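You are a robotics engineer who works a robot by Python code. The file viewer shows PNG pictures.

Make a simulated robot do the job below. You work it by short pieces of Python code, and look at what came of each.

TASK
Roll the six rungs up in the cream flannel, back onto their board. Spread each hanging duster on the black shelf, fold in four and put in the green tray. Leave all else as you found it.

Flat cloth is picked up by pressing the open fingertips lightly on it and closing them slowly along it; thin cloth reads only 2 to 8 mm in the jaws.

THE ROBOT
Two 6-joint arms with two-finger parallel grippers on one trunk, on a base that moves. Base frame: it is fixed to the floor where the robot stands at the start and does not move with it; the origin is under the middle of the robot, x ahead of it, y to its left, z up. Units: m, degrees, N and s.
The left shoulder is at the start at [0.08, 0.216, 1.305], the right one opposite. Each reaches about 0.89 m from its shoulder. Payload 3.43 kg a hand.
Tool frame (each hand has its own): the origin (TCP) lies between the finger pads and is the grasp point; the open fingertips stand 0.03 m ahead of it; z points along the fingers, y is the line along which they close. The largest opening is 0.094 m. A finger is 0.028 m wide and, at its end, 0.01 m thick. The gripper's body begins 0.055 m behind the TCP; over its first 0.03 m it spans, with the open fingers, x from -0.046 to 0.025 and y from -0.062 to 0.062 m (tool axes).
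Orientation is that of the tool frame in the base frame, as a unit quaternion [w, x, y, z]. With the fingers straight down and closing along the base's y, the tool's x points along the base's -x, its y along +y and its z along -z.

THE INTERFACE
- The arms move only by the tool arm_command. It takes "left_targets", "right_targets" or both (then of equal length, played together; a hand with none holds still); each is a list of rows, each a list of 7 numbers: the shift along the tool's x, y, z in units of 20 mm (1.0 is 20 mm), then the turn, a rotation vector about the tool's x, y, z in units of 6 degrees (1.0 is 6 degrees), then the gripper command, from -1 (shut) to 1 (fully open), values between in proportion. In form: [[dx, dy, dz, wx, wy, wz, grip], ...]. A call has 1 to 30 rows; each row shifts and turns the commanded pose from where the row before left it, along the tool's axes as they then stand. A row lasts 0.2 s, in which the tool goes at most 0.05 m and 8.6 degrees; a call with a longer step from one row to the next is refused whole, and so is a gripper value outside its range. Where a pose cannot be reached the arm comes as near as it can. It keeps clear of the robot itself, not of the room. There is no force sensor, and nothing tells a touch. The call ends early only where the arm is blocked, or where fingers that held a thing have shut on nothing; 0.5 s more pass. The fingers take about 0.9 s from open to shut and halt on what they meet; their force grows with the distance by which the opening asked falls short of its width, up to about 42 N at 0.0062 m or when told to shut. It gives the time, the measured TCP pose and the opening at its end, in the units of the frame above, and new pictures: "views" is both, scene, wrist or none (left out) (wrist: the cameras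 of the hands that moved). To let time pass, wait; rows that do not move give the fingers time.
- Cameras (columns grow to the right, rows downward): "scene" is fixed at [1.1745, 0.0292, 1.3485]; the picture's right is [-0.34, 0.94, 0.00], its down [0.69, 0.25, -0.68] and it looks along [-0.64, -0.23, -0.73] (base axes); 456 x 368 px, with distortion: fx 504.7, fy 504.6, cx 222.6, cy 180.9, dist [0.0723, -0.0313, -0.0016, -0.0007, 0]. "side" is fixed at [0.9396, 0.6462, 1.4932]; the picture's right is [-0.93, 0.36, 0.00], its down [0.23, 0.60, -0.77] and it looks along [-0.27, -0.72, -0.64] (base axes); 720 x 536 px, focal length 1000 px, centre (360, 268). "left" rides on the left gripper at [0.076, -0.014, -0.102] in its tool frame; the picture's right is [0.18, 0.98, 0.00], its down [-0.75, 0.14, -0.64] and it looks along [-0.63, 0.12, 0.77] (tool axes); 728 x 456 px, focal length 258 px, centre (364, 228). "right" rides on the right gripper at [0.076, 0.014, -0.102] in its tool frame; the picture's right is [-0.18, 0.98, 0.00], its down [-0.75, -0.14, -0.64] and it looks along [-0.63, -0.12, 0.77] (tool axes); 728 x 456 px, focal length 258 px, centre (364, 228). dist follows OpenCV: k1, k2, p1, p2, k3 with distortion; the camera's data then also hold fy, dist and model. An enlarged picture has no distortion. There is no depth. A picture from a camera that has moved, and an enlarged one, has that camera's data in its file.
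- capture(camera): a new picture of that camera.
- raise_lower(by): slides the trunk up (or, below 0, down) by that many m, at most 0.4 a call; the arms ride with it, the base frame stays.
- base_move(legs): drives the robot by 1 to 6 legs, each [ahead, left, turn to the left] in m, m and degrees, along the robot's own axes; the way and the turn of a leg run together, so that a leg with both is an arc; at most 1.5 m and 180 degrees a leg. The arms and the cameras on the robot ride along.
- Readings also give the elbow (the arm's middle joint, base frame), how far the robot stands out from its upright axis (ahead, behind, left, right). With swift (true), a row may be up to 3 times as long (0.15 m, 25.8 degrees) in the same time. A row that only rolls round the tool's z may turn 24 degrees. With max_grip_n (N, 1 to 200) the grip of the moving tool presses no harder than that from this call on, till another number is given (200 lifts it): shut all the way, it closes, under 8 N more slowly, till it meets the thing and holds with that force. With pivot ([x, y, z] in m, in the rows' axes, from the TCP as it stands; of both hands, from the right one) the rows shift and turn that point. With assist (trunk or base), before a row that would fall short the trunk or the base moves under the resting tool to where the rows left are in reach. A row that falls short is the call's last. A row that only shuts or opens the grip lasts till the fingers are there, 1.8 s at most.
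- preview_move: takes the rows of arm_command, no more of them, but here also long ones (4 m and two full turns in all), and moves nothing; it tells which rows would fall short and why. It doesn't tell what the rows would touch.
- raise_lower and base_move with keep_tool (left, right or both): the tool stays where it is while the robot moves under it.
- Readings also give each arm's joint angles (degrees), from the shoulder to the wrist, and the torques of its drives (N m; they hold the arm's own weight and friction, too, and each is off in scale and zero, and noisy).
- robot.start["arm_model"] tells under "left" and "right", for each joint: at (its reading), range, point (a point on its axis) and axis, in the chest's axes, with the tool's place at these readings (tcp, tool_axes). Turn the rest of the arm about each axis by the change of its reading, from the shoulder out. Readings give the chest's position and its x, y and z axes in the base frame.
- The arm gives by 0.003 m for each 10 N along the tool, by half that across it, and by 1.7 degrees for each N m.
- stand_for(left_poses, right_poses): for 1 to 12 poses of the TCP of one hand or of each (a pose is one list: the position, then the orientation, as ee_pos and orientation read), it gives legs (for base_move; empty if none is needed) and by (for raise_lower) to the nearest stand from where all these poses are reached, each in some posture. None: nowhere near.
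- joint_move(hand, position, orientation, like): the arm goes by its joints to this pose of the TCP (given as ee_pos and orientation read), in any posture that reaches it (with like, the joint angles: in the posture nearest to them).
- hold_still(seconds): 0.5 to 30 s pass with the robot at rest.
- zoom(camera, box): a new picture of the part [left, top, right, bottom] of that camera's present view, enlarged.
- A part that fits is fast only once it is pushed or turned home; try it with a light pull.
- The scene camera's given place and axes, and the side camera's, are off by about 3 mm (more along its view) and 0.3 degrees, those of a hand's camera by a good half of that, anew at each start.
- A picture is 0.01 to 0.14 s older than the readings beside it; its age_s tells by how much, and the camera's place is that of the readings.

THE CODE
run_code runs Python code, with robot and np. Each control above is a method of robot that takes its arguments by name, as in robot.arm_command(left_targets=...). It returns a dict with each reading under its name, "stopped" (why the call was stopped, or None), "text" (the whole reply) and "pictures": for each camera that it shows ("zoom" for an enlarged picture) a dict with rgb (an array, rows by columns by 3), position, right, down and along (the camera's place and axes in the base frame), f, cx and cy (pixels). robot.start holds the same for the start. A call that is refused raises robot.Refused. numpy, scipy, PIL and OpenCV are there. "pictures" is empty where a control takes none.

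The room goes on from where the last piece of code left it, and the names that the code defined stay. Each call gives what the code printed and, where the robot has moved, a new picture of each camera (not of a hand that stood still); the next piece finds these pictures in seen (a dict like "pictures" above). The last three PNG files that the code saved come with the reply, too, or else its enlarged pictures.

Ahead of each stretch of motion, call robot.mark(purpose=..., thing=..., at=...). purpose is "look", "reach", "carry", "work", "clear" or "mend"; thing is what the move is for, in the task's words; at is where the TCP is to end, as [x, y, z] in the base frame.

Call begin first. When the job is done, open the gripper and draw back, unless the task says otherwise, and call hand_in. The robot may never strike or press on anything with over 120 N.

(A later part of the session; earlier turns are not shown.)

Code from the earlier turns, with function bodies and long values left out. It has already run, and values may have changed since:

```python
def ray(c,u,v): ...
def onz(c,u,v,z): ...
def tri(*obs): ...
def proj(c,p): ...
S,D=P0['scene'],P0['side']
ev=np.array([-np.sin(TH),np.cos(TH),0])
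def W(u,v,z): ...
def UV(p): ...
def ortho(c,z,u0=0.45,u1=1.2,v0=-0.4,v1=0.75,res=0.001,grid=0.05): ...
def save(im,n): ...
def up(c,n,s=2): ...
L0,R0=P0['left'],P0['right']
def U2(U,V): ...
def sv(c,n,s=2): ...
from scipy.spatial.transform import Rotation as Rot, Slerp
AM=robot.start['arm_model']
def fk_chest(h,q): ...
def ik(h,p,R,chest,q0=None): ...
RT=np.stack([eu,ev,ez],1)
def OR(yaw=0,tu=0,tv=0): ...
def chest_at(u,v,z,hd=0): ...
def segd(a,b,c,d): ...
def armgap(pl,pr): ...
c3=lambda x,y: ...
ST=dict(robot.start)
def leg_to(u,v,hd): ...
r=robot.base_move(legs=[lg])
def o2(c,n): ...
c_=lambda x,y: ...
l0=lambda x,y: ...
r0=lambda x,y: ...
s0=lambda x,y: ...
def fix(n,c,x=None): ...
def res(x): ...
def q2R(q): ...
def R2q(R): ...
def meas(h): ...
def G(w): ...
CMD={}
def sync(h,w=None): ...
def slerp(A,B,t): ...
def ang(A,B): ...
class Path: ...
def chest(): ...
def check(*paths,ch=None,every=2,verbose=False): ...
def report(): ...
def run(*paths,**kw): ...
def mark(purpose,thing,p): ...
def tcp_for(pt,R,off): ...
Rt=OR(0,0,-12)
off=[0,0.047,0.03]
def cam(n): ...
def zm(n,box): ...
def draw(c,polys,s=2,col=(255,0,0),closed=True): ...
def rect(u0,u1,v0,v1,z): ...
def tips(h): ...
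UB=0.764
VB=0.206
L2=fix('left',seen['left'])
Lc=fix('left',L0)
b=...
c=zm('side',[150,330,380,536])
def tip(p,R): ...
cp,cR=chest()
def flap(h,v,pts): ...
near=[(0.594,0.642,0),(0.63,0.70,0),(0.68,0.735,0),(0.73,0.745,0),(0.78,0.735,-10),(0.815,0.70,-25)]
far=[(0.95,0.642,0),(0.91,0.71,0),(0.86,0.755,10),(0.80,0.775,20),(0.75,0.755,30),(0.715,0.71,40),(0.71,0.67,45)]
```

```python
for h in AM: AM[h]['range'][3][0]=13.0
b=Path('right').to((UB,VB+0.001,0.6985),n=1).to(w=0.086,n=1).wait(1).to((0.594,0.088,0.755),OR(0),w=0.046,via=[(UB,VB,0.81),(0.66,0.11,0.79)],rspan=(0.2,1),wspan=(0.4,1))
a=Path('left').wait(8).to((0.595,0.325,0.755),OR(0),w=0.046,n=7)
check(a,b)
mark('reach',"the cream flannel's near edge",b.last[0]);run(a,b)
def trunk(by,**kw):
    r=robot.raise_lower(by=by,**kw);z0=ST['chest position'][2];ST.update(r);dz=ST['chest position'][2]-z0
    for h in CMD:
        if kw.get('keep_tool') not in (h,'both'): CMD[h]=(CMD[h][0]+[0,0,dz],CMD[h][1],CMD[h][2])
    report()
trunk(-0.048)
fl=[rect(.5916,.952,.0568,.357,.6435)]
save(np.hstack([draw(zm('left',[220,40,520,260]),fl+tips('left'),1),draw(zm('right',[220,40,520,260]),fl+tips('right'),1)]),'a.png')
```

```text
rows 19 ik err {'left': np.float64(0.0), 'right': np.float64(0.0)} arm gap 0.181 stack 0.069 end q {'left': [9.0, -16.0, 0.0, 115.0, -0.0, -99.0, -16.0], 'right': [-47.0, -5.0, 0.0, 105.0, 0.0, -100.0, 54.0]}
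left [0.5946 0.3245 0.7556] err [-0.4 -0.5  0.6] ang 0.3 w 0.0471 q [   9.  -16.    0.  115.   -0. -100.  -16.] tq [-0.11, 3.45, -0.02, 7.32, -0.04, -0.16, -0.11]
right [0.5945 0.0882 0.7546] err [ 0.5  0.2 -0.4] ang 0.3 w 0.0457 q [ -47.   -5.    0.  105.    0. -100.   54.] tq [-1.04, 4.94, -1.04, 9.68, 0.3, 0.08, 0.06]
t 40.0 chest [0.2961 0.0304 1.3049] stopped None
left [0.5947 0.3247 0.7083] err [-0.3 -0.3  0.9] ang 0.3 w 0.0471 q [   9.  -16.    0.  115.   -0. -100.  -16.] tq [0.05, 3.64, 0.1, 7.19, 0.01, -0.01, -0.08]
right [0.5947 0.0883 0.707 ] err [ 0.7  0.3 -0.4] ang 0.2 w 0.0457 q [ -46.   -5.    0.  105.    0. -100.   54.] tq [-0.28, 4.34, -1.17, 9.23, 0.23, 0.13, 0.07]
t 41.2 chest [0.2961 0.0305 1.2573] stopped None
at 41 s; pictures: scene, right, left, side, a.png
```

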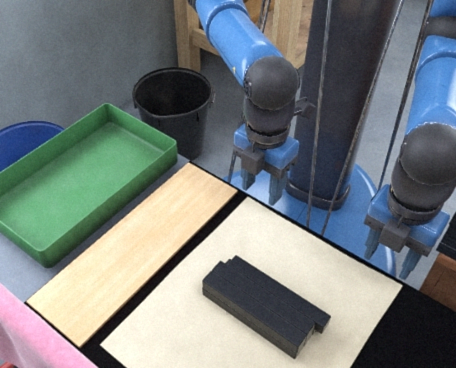

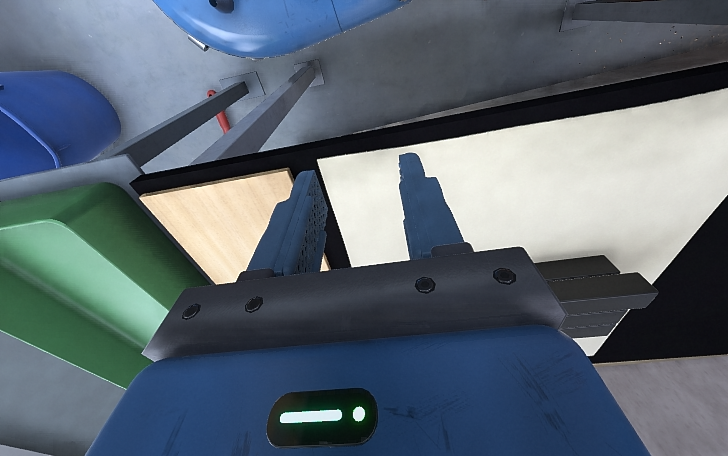

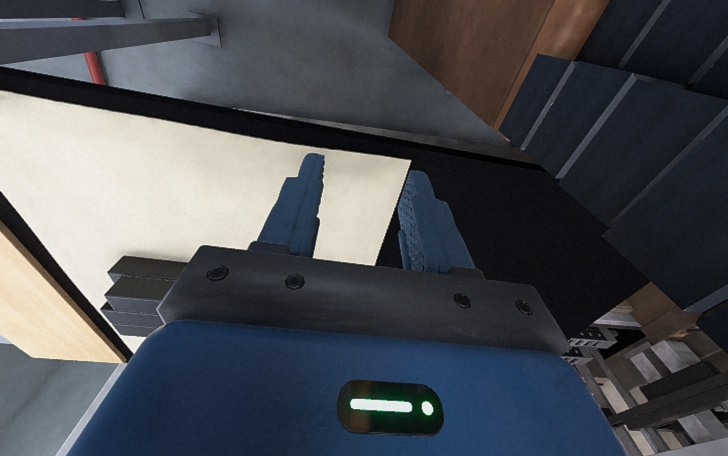

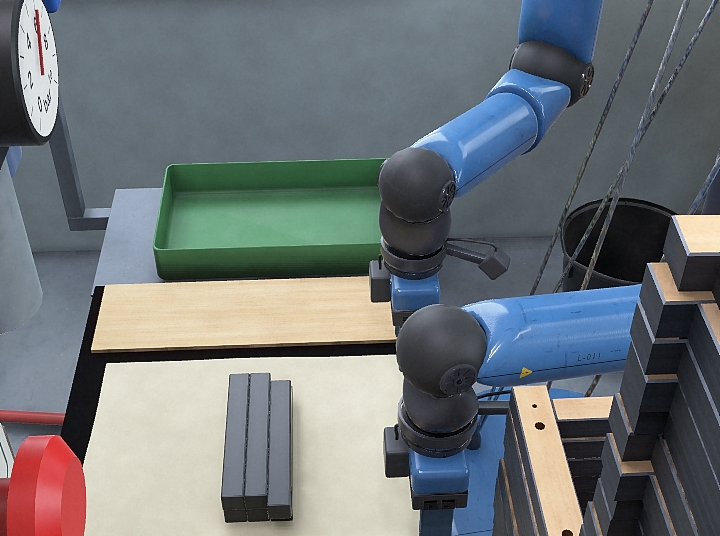

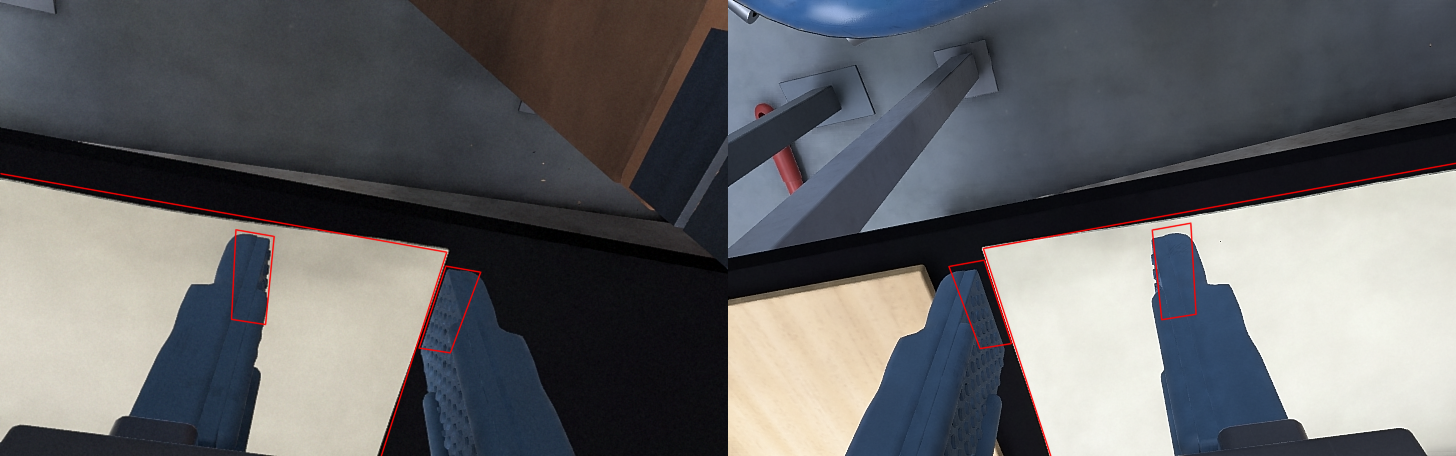

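```python
a=Path('left').to((0.595,0.325,0.680),n=2).to((0.595,0.325,0.6705),n=2)
b=Path('right').to((0.594,0.088,0.680),n=2).to((0.594,0.088,0.6712),n=2)
mark('reach',"the cream flannel's near edge",b.last[0]);run(a,b)
def both(boxl=[220,40,520,260],boxr=[220,40,520,260],polys=[],n='a.png'):
    save(np.hstack([draw(zm('left',boxl),polys,1),draw(zm('right',boxr),polys,1)]),n)
both()
```

```text
left [0.5954 0.3245 0.672 ] err [ 0.4 -0.5  1.5] ang 0.1 w 0.0432 q [  9. -16.   0. 108.   0. -93. -16.] tq [0.29, 2.43, 0.1, 6.42, -0.05, 0.16, -0.15]
right [0.5949 0.0884 0.6717] err [0.9 0.4 0.5] ang 0.0 w 0.0459 q [-46.  -5.   0.  98.   0. -94.  54.] tq [-0.59, 3.73, -1.24, 7.97, 0.18, 0.0, 0.11]
t 42.8 chest [0.2957 0.0302 1.2573] stopped None
at 43 s; pictures: scene, right, left, side, a.png
```

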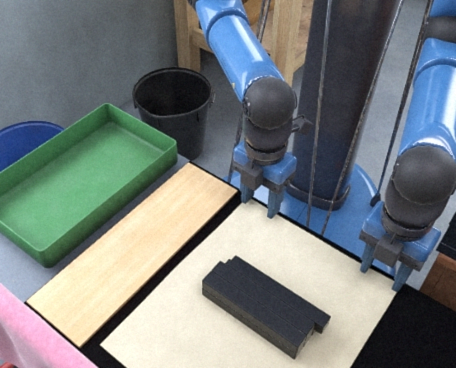

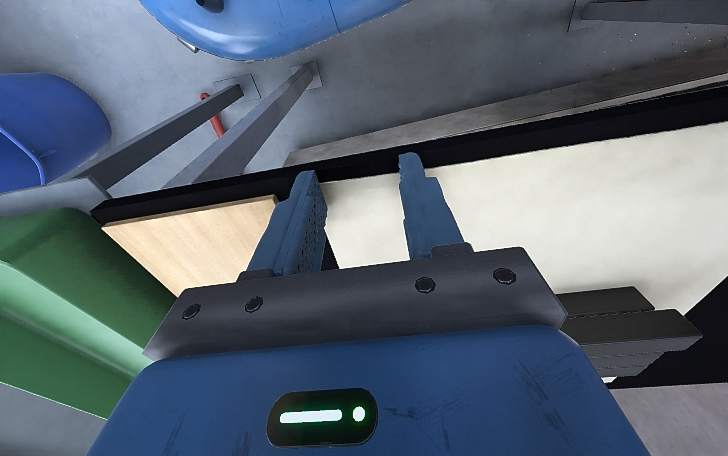

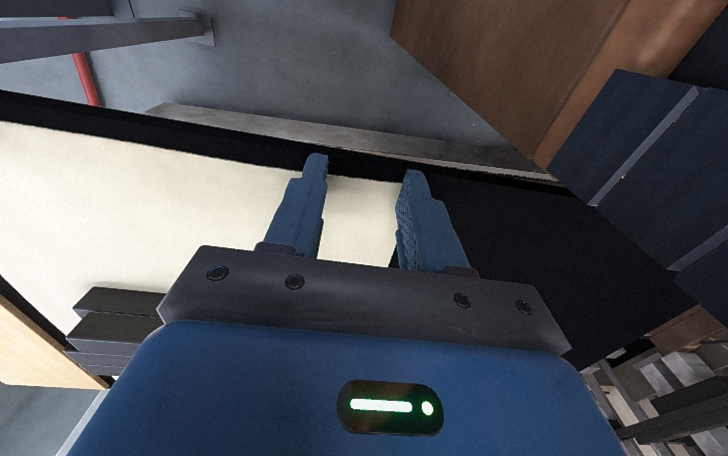

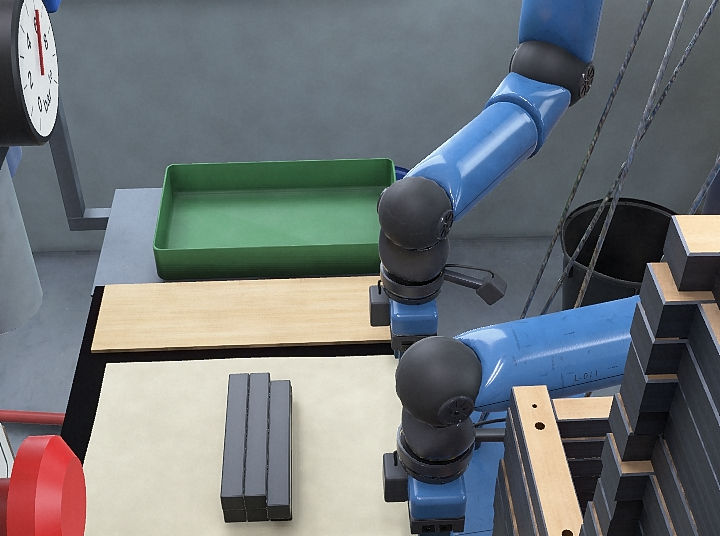

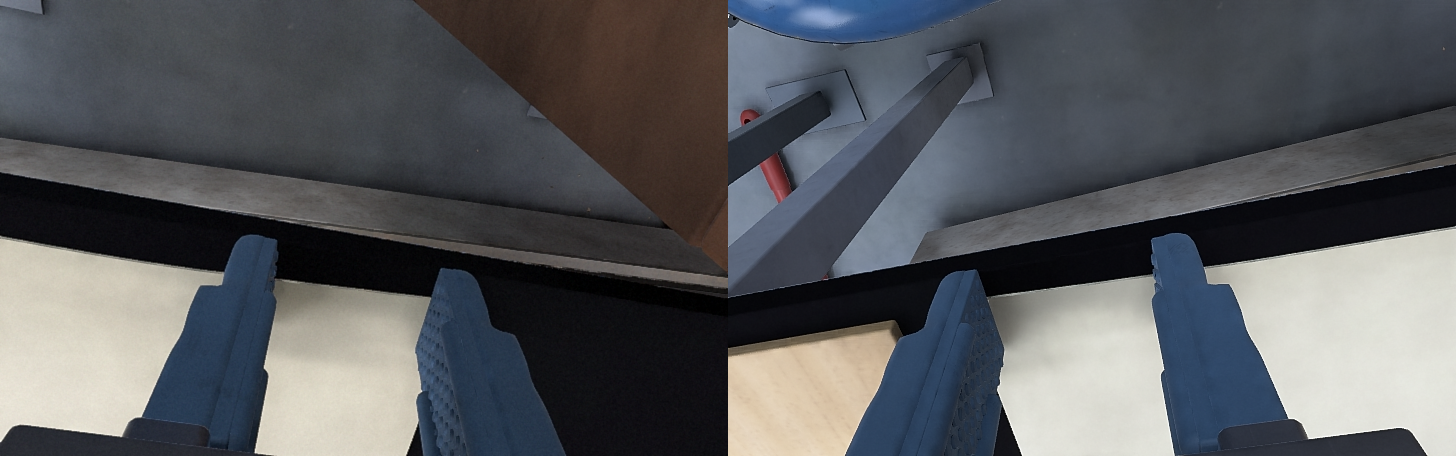

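```python
a=Path('left').to((0.595,0.305,0.670),w=0.0,n=7,ease=False).wait(2)
b=Path('right').to((0.594,0.108,0.6708),w=0.0,n=7,ease=False).wait(2)
mark('reach',"the cream flannel's near edge",b.last[0]);run(a,b,max_grip_n=30)
both()
```

```text
left [0.5955 0.3045 0.6721] err [ 0.5 -0.5  2.1] ang 0.1 w 0.0031 q [  4. -16.   0. 109.   0. -92. -12.] tq [0.07, 1.87, -0.1, 5.39, -0.41, -0.17, -0.13]
right [0.5948 0.109  0.6715] err [0.8 1.  0.7] ang 0.4 w 0.0026 q [-49.  -2.   0.  96.  -0. -93.  56.] tq [-0.34, 3.87, -1.44, 6.87, 0.18, 0.12, 0.09]
t 45.3 chest [0.2955 0.0298 1.2573] stopped None
at 45 s; pictures: scene, right, left, side, a.png
```

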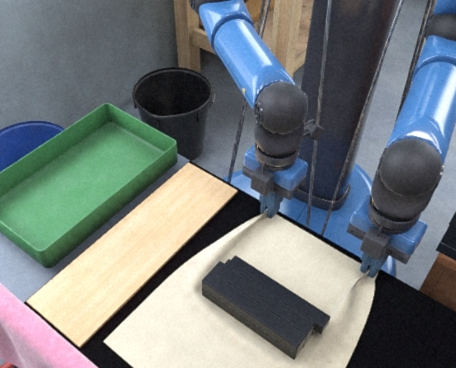

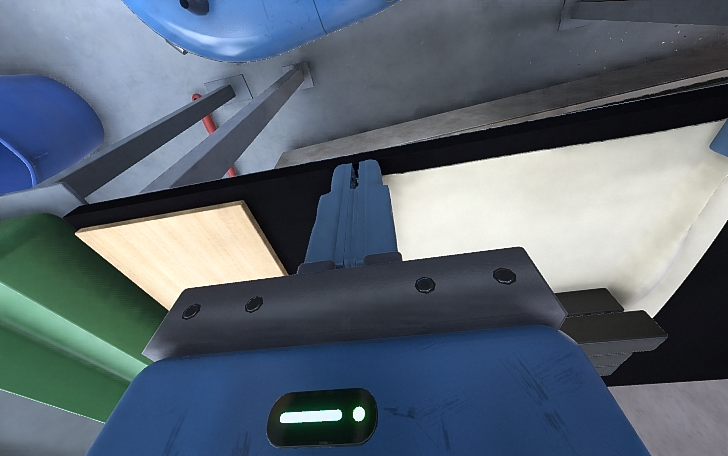

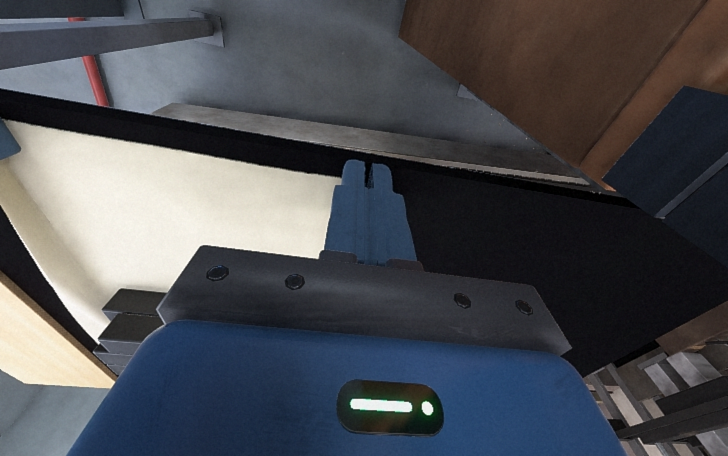

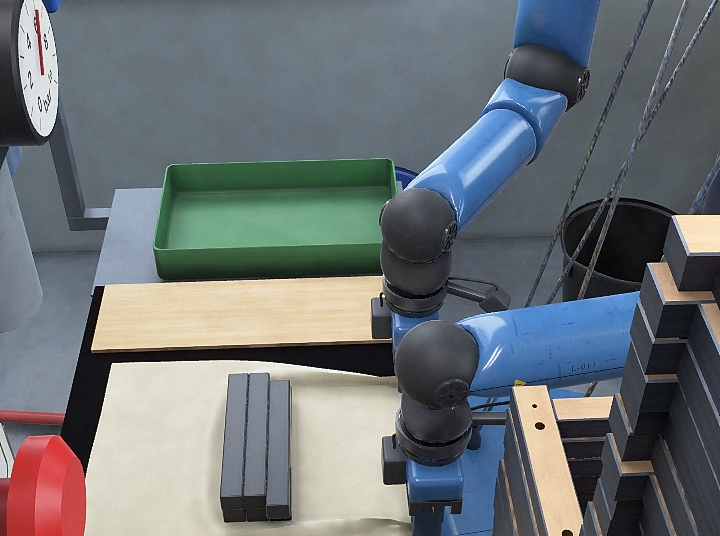

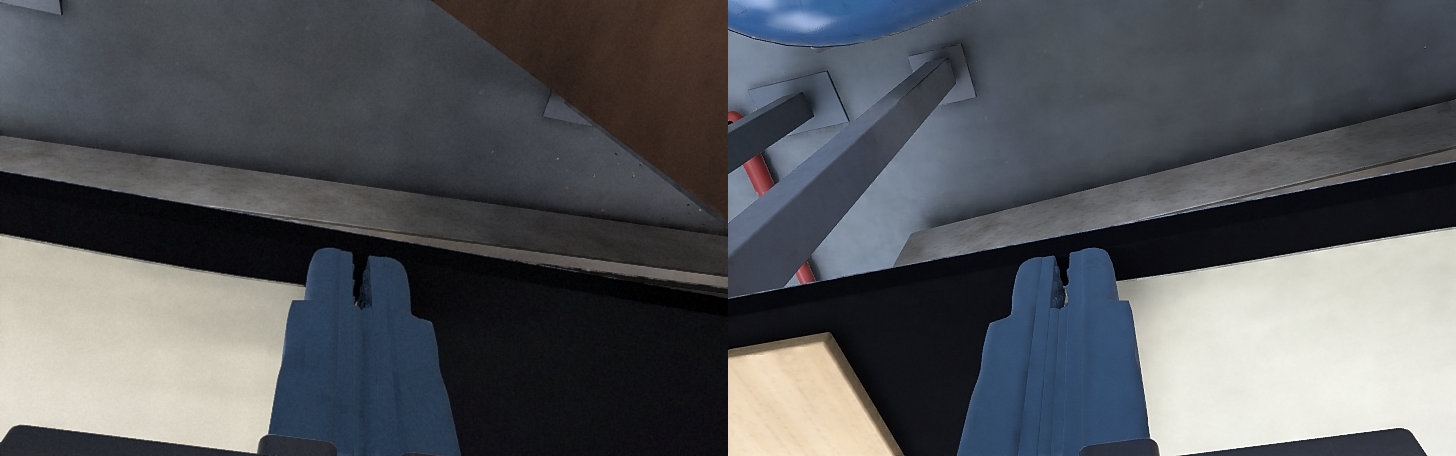

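```python
c=zm('scene',[180,160,420,354]);sv(c,'a.png',3)
c=zm('side',[180,330,460,536]);sv(c,'b.png',2)
```

```text
at 45 s; pictures: a.png, b.png
```

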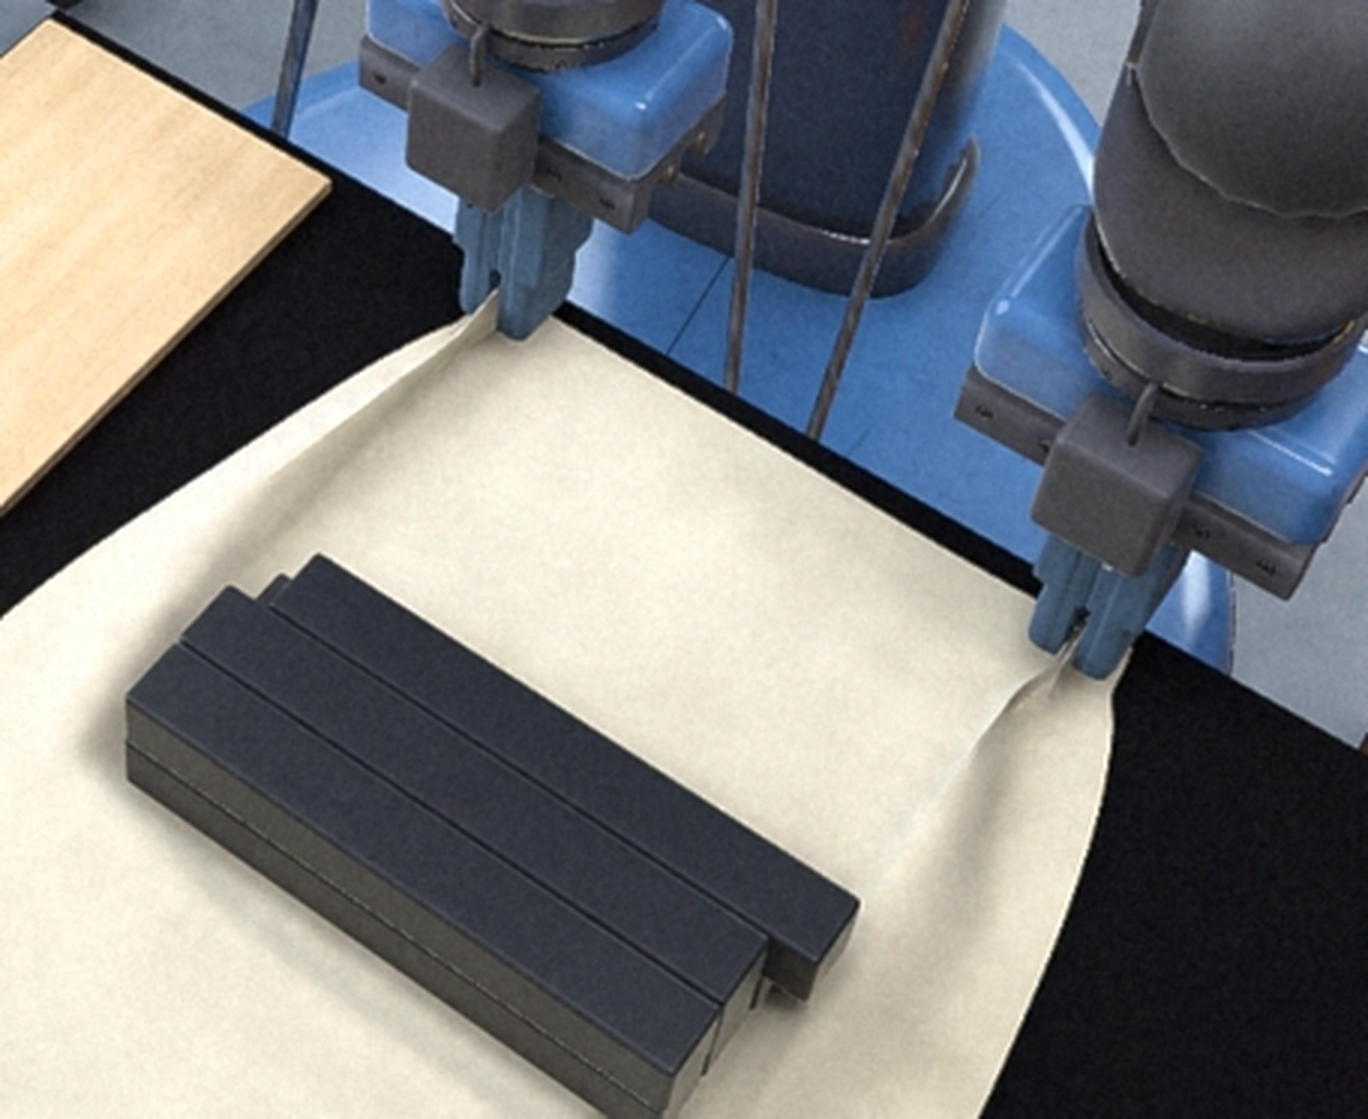

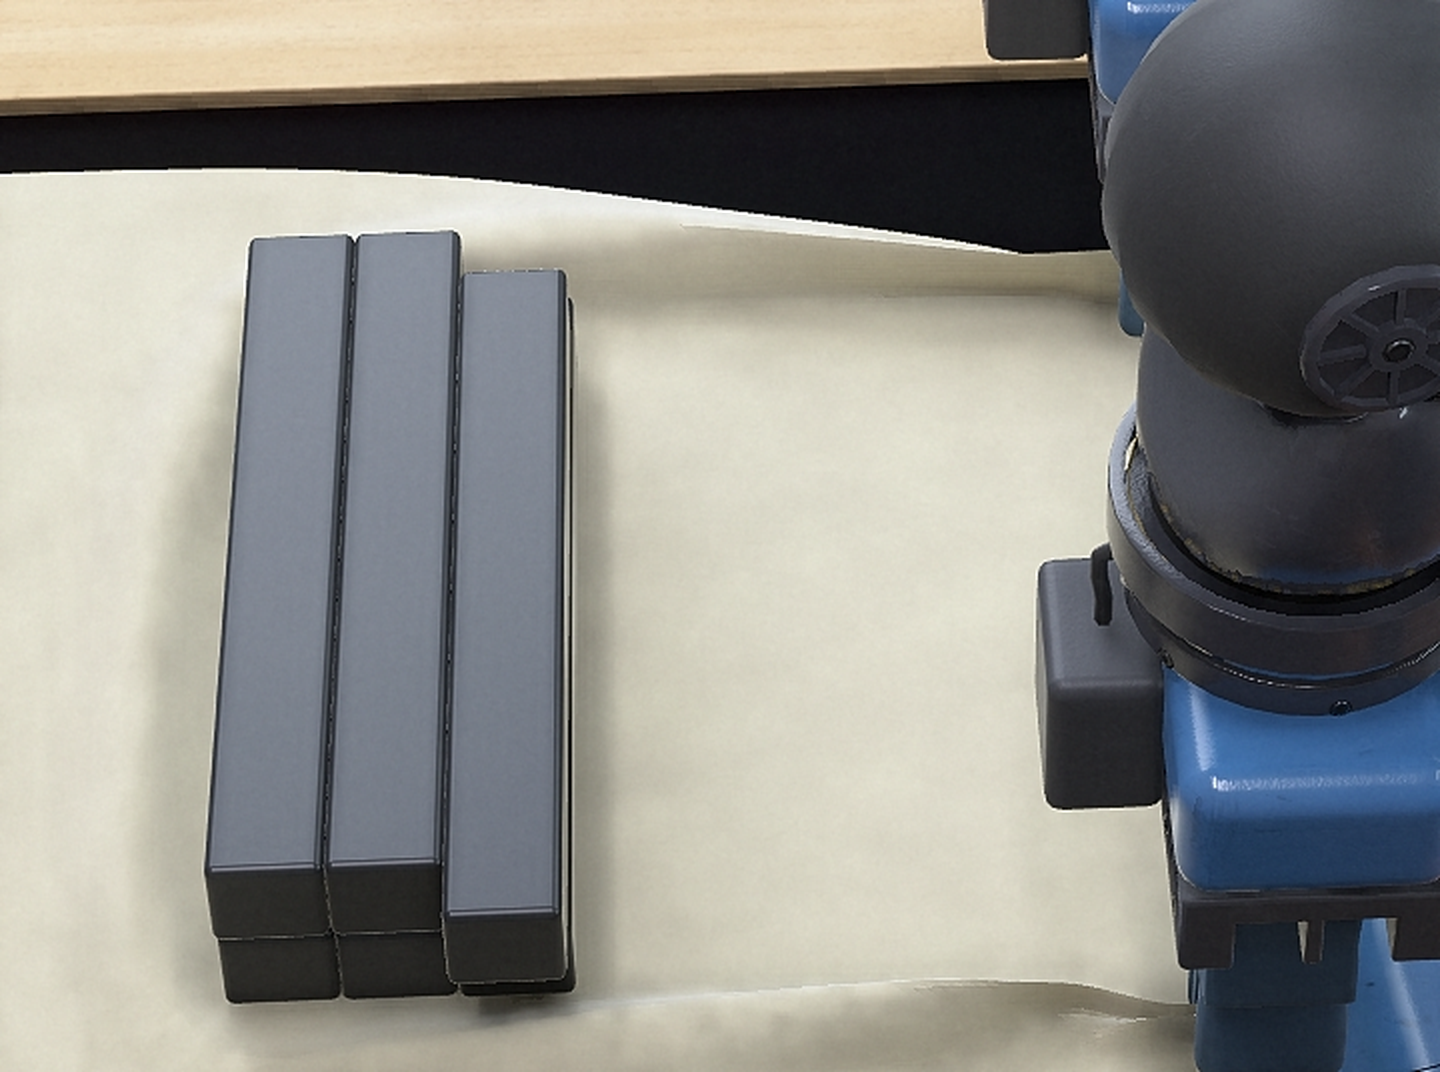

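```python
from scipy.interpolate import CubicSpline
def arc(h,v,pts,offx,n,w=None,P=None,yaw=0):
    """finger corner (tool x=offx, tip) through (u,z,tilt) points; v may be (v0,v1)"""
    pts=np.array(pts,float);s=np.r_[0,np.cumsum(np.hypot(*np.diff(pts[:,:2],axis=0).T)+np.abs(np.diff(pts[:,2]))*0.001)]
    cs=CubicSpline(s,pts,bc_type='natural');P=P if P is not None else Path(h)
    for i in range(1,n+1):
        t=i/n;t=0.5*t+0.5*(3*t*t-2*t**3);u,z,tl=cs(t*s[-1]);R=OR(yaw,tl)
        vv=v if np.isscalar(v) else v[0]+(v[1]-v[0])*t
        P.add(tcp_for((u,vv,z),R,[offx,0,0.03]),R,w)
    return P
pts=[(0.609,0.642,0),(0.622,0.682,0),(0.665,0.732,0),(0.725,0.750,-4),(0.775,0.732,-14),(0.800,0.697,-25)]
a=arc('left',0.305,pts,-0.014,16);b=arc('right',0.108,pts,-0.014,16)
check(a,b)
mark('work','the cream flannel',b.last[0]);run(a,b)
c=zm('side',[120,300,400,536]);sv(c,'b.png',2)
c=zm('scene',[130,190,370,368]);sv(c,'a.png',3)
```

```text
10 left [0.729 0.305 0.78 ] [   0.    9.    0.  102.   -1. -115.   -8.] 5.9
12 left [0.765 0.305 0.767] [  -1.   18.    0.   86.   -2. -115.   -7.] 8.0
rows 16 ik err {'left': np.float64(8.0), 'right': np.float64(0.0)} arm gap 0.193 stack 0.087 end q {'left': [-2.0, 33.0, 0.0, 54.0, -2.0, -111.0, -6.0], 'right': [-23.0, 38.0, 0.0, 45.0, 13.0, -104.0, 31.0]}
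left [0.7077 0.3045 0.7789] err [-92.3  -0.5  48.8] ang 21.7 w 0.0031 q [   0.    5.    0.  107.   -0. -115.   -8.] tq [-0.08, 9.16, 0.24, 7.44, 0.02, -0.05, -0.19]
right [0.7292 0.1079 0.7788] err [-70.8  -0.1  48.7] ang 19.1 w 0.0026 q [ -32.   16.    0.   92.    4. -113.   40.] tq [-0.95, 9.59, -1.17, 9.65, 0.2, -0.17, 0.16]
t 47.8 chest [0.2961 0.0306 1.2573] stopped None
at 48 s; pictures: scene, right, left, side, b.png, a.png
```

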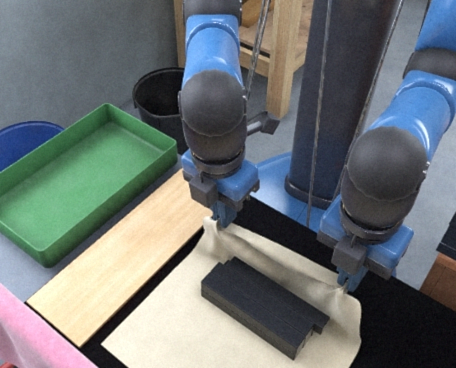

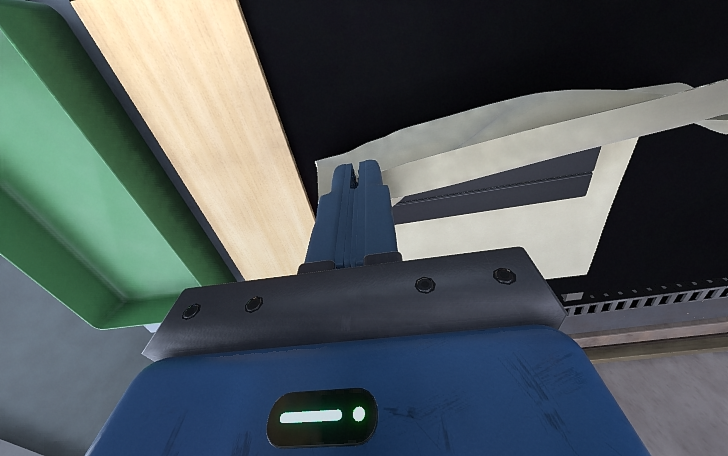

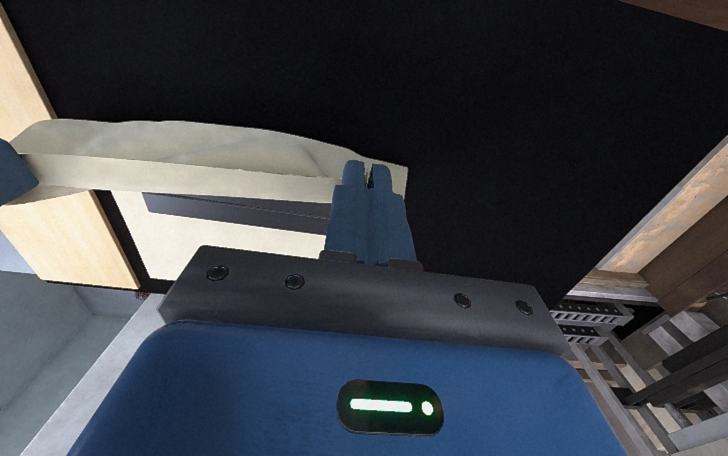

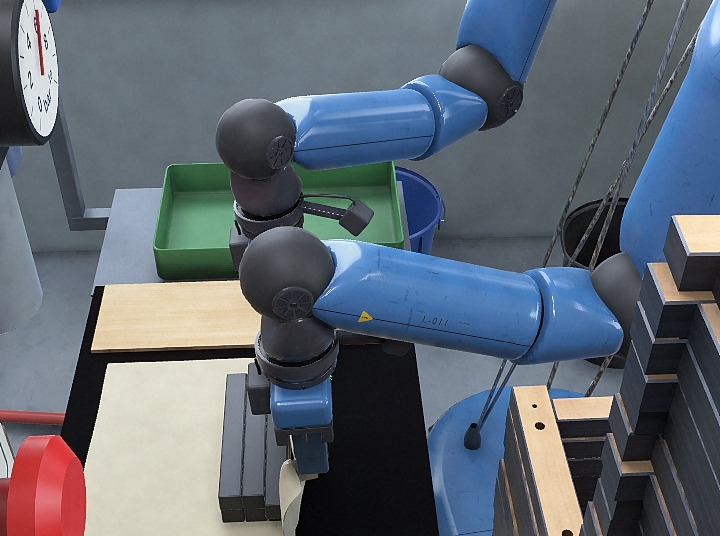

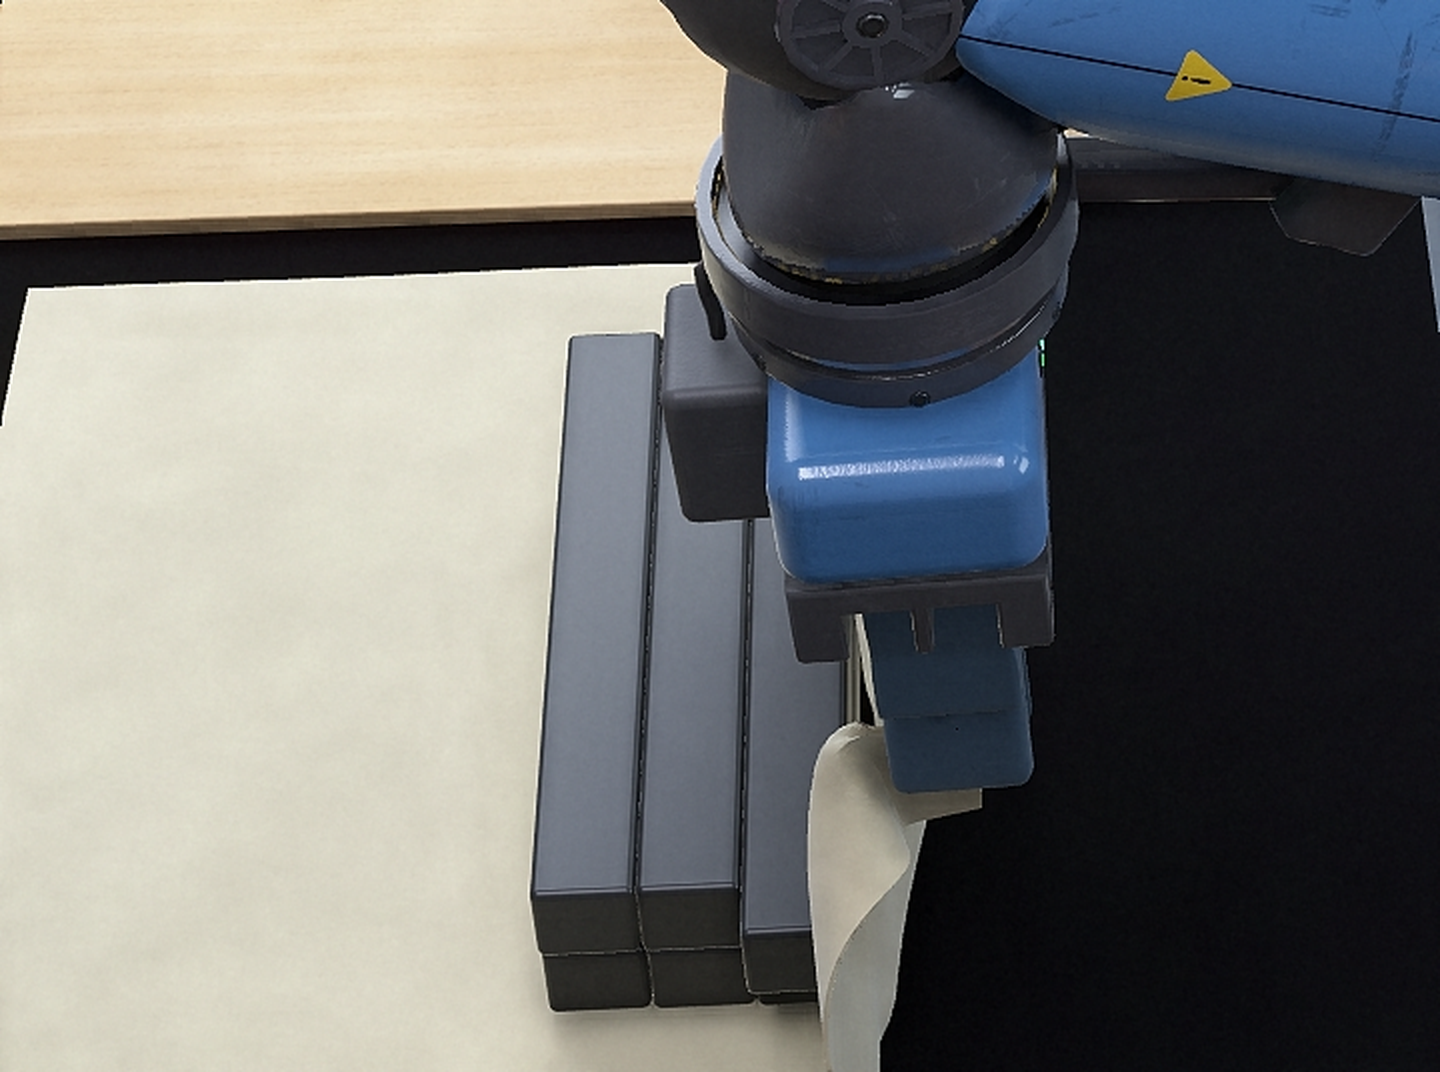

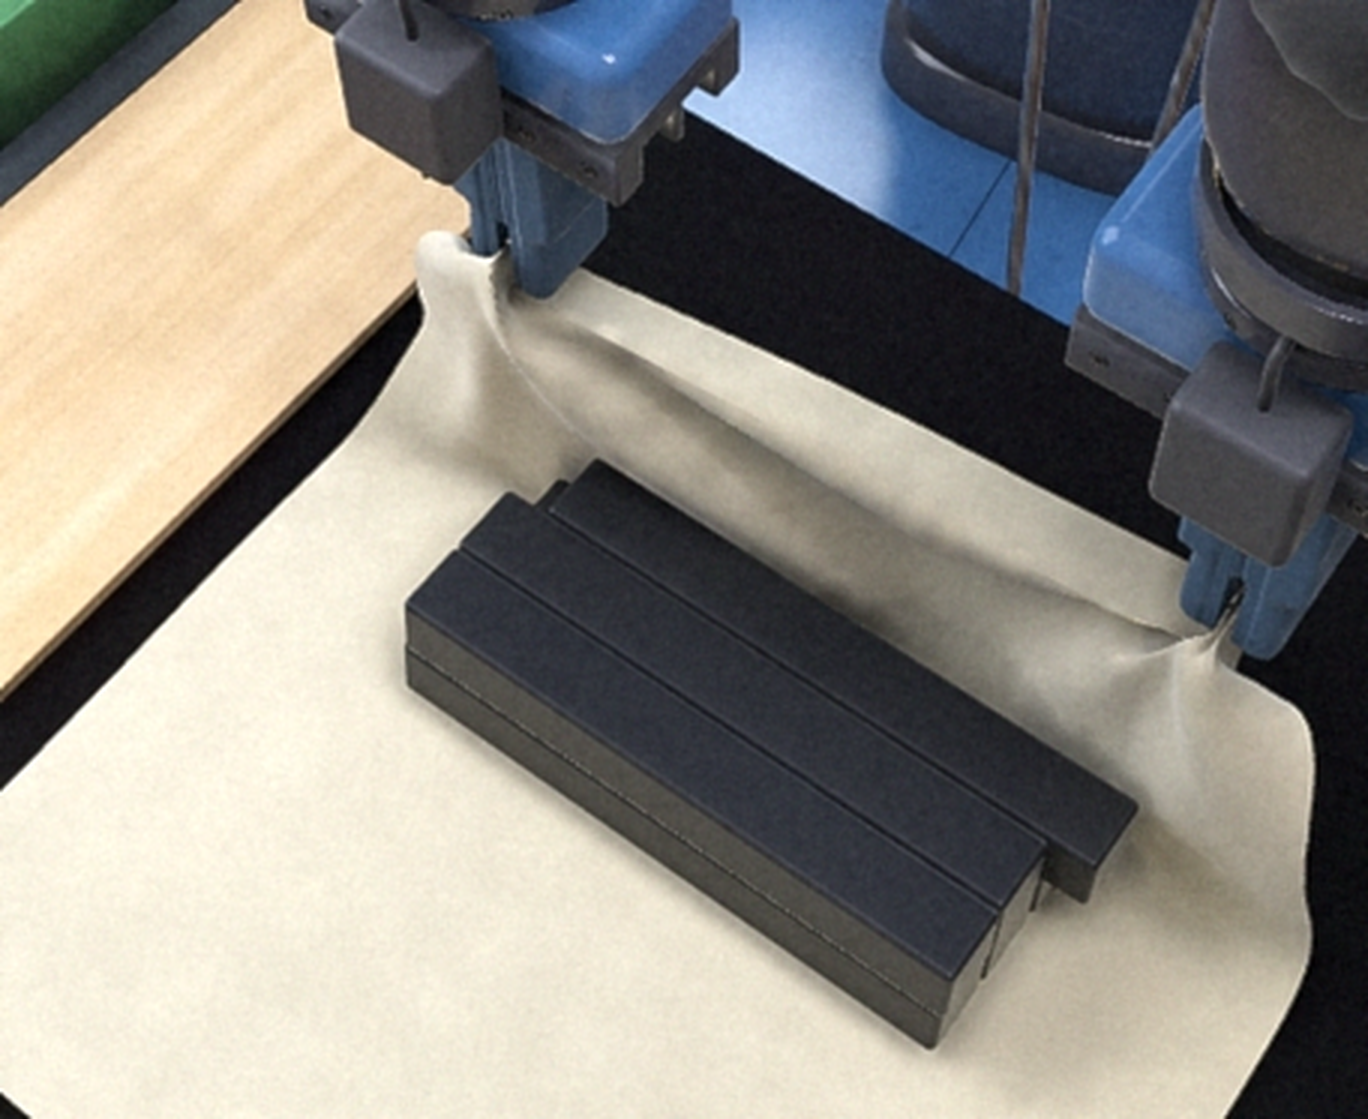

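```python
print(ST['text'][:400]);print([k for k in r.keys()])
def run(*paths,**kw):
    n=max(len(p) for p in paths)
    for p in paths: p.wait(n-len(p))
    rows={p.h:p.rows() for p in paths};k=int(np.ceil(n/30));m=int(np.ceil(n/k))
    for i in range(0,n,m):
        r=robot.arm_command(**{h+'_targets':x[i:i+m] for h,x in rows.items()},**kw);ST.update(r)
        for p in paths: CMD[p.h]=p.P[min(i+m,n)]
        off_=max(np.linalg.norm(UV(meas(p.h)[0])-CMD[p.h][0]) for p in paths)
        if r['stopped'] or not r['text'].startswith('time') or off_>0.008:
            print('NOTE',r['stopped'],r['text'].split('time:')[0][:600])
            if r['stopped'] or off_>0.008:
                report()
                for p in paths: sync(p.h)
                return False
    report();return True
def preview(*paths):
    n=max(len(p) for p in paths)
    for p in paths: p.wait(n-len(p))
    r=robot.preview_move(**{p.h+'_targets':p.rows()[:30] for p in paths});print(r['text'][:900])
sync('left',0);sync('right',0)
def F(h,offx=-0.014):
    p,R,_=CMD[h];return p+RT.T@R@np.array([offx,0,0.03]),np.degrees(np.arcsin(UV(R[:,2])[0]))
print(F('left'),F('right'))
def arc2(h,pts,off,n,w=None,P=None):
    """tool point off through (u,v,z,yaw,tu) points, starting from where it is"""
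    P=P if P is not None else Path(h);p0,R0,_=P.last
    K=[p0+RT.T@R0@np.array(off,float)]+[np.array(x[:3],float) for x in pts]
    Rs=[R0]+[x[3] if isinstance(x[3],np.ndarray) else OR(*x[3:]) for x in pts]
    s=np.r_[0,np.cumsum([np.linalg.norm(b-a)+0.001*ang(A,B) for a,b,A,B in zip(K,K[1:],Rs,Rs[1:])])]
    cs=CubicSpline(s,K,bc_type='natural');sl=Slerp(s,Rot.from_matrix(np.array(Rs)))
    for i in range(1,n+1):
        t=i/n;t=min(0.5*t+0.5*(3*t*t-2*t**3),1)*s[-1];R=sl(t).as_matrix();P.add(tcp_for(cs(t),R,off),R,w)
    return P
a=arc2('left',[(0.772,0.303,0.731,-12,-4),(0.800,0.301,0.697,-25,-22)],[-0.014,0,0.03],8)
b=arc2('right',[(0.774,0.110,0.731,12,-8),(0.800,0.112,0.697,25,-22)],[-0.014,0,0.03],8)
check(a,b,every=1);preview(a,b)
```

```text
time: 47.8
left_ee_pos: [0.7674, 0.0682, 0.7789]
left_orientation: [-0.028, 0.157, 0.987, 0.005]
left_gripper_width: 0.0031
left_joint angles: [0.5, 4.6, 0.0, 107.4, -0.5, -115.2, -7.7]
left_joint torques: [-0.08, 9.16, 0.24, 7.44, 0.02, -0.05, -0.19]
left_elbow: [0.475, 0.121, 0.899]
left hand out of reach, approached as far as the arm can: row 10 (row 10: joint 5 at its end (1 is at the shoulder
['stopped', 'text', 'time', 'left_ee_pos', 'left_orientation', 'left_gripper_width', 'left_joint angles', 'left_joint torques', 'left_elbow', 'right_ee_pos', 'right_orientation', 'right_gripper_width', 'right_joint angles', 'right_joint torques', 'right_elbow', 'trunk travel left (down, up)', 'robot x, y, heading', 'stands out', 'chest position', 'chest axes', 'pictures']
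(array([0.72  , 0.3045, 0.7482]), np.float64(-3.259906183236622)) (array([0.74  , 0.108 , 0.7475]), np.float64(-5.935803423431186))
rows 8 ik err {'left': np.float64(0.6), 'right': np.float64(0.0)} arm gap 0.198 stack 0.102 end q {'left': [-1.0, 30.0, 0.0, 59.0, -2.0, -111.0, -31.0], 'right': [-23.0, 35.0, 0.0, 51.0, 11.0, -105.0, 7.0]}
every row is in reach
at 48 s; pictures: scene, side
```

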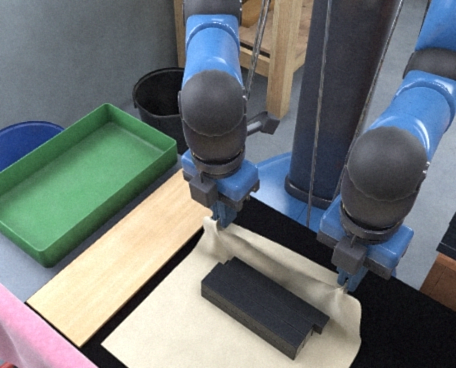

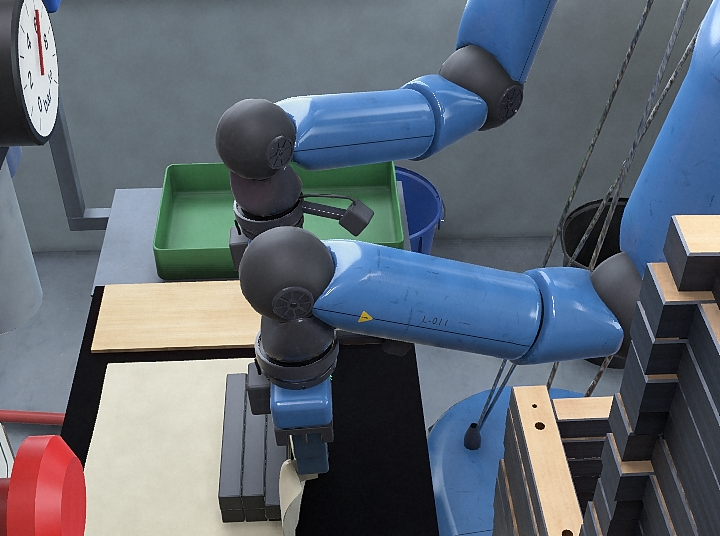

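```python
a=arc2('left',[(0.772,0.301,0.731,-12,-3),(0.801,0.297,0.698,-25,-22)],[-0.014,0,0.03],8)
b=arc2('right',[(0.774,0.112,0.731,12,-8),(0.801,0.116,0.698,25,-22)],[-0.014,0,0.03],8)
check(a,b,every=1);preview(a,b)
mark('work','the cream flannel',b.last[0]);run(a,b)
c=zm('side',[120,300,400,536]);sv(c,'b.png',2)
c=zm('scene',[130,190,370,368]);sv(c,'a.png',3)
```

```text
rows 8 ik err {'left': np.float64(0.6), 'right': np.float64(0.0)} arm gap 0.192 stack 0.102 end q {'left': [-2.0, 30.0, 0.0, 59.0, -2.0, -111.0, -31.0], 'right': [-24.0, 35.0, 0.0, 50.0, 11.0, -104.0, 7.0]}
every row is in reach
left [0.8001 0.3027 0.7303] err [-0.4 -0.2 -0.3] ang 0.2 w 0.0031 q [  -2.   30.    0.   59.   -2. -111.  -31.] tq [0.38, 16.5, 0.14, 6.84, -0.02, -0.5, -0.03]
right [0.7999 0.1107 0.7299] err [-0.5  0.6 -0.7] ang 0.2 w 0.0026 q [ -24.   35.    0.   50.   11. -104.    7.] tq [-0.74, 13.09, -1.38, 9.16, 0.37, -0.49, 0.11]
t 50.1 chest [0.2959 0.0304 1.2573] stopped None
at 50 s; pictures: scene, right, left, side, b.png, a.png
```

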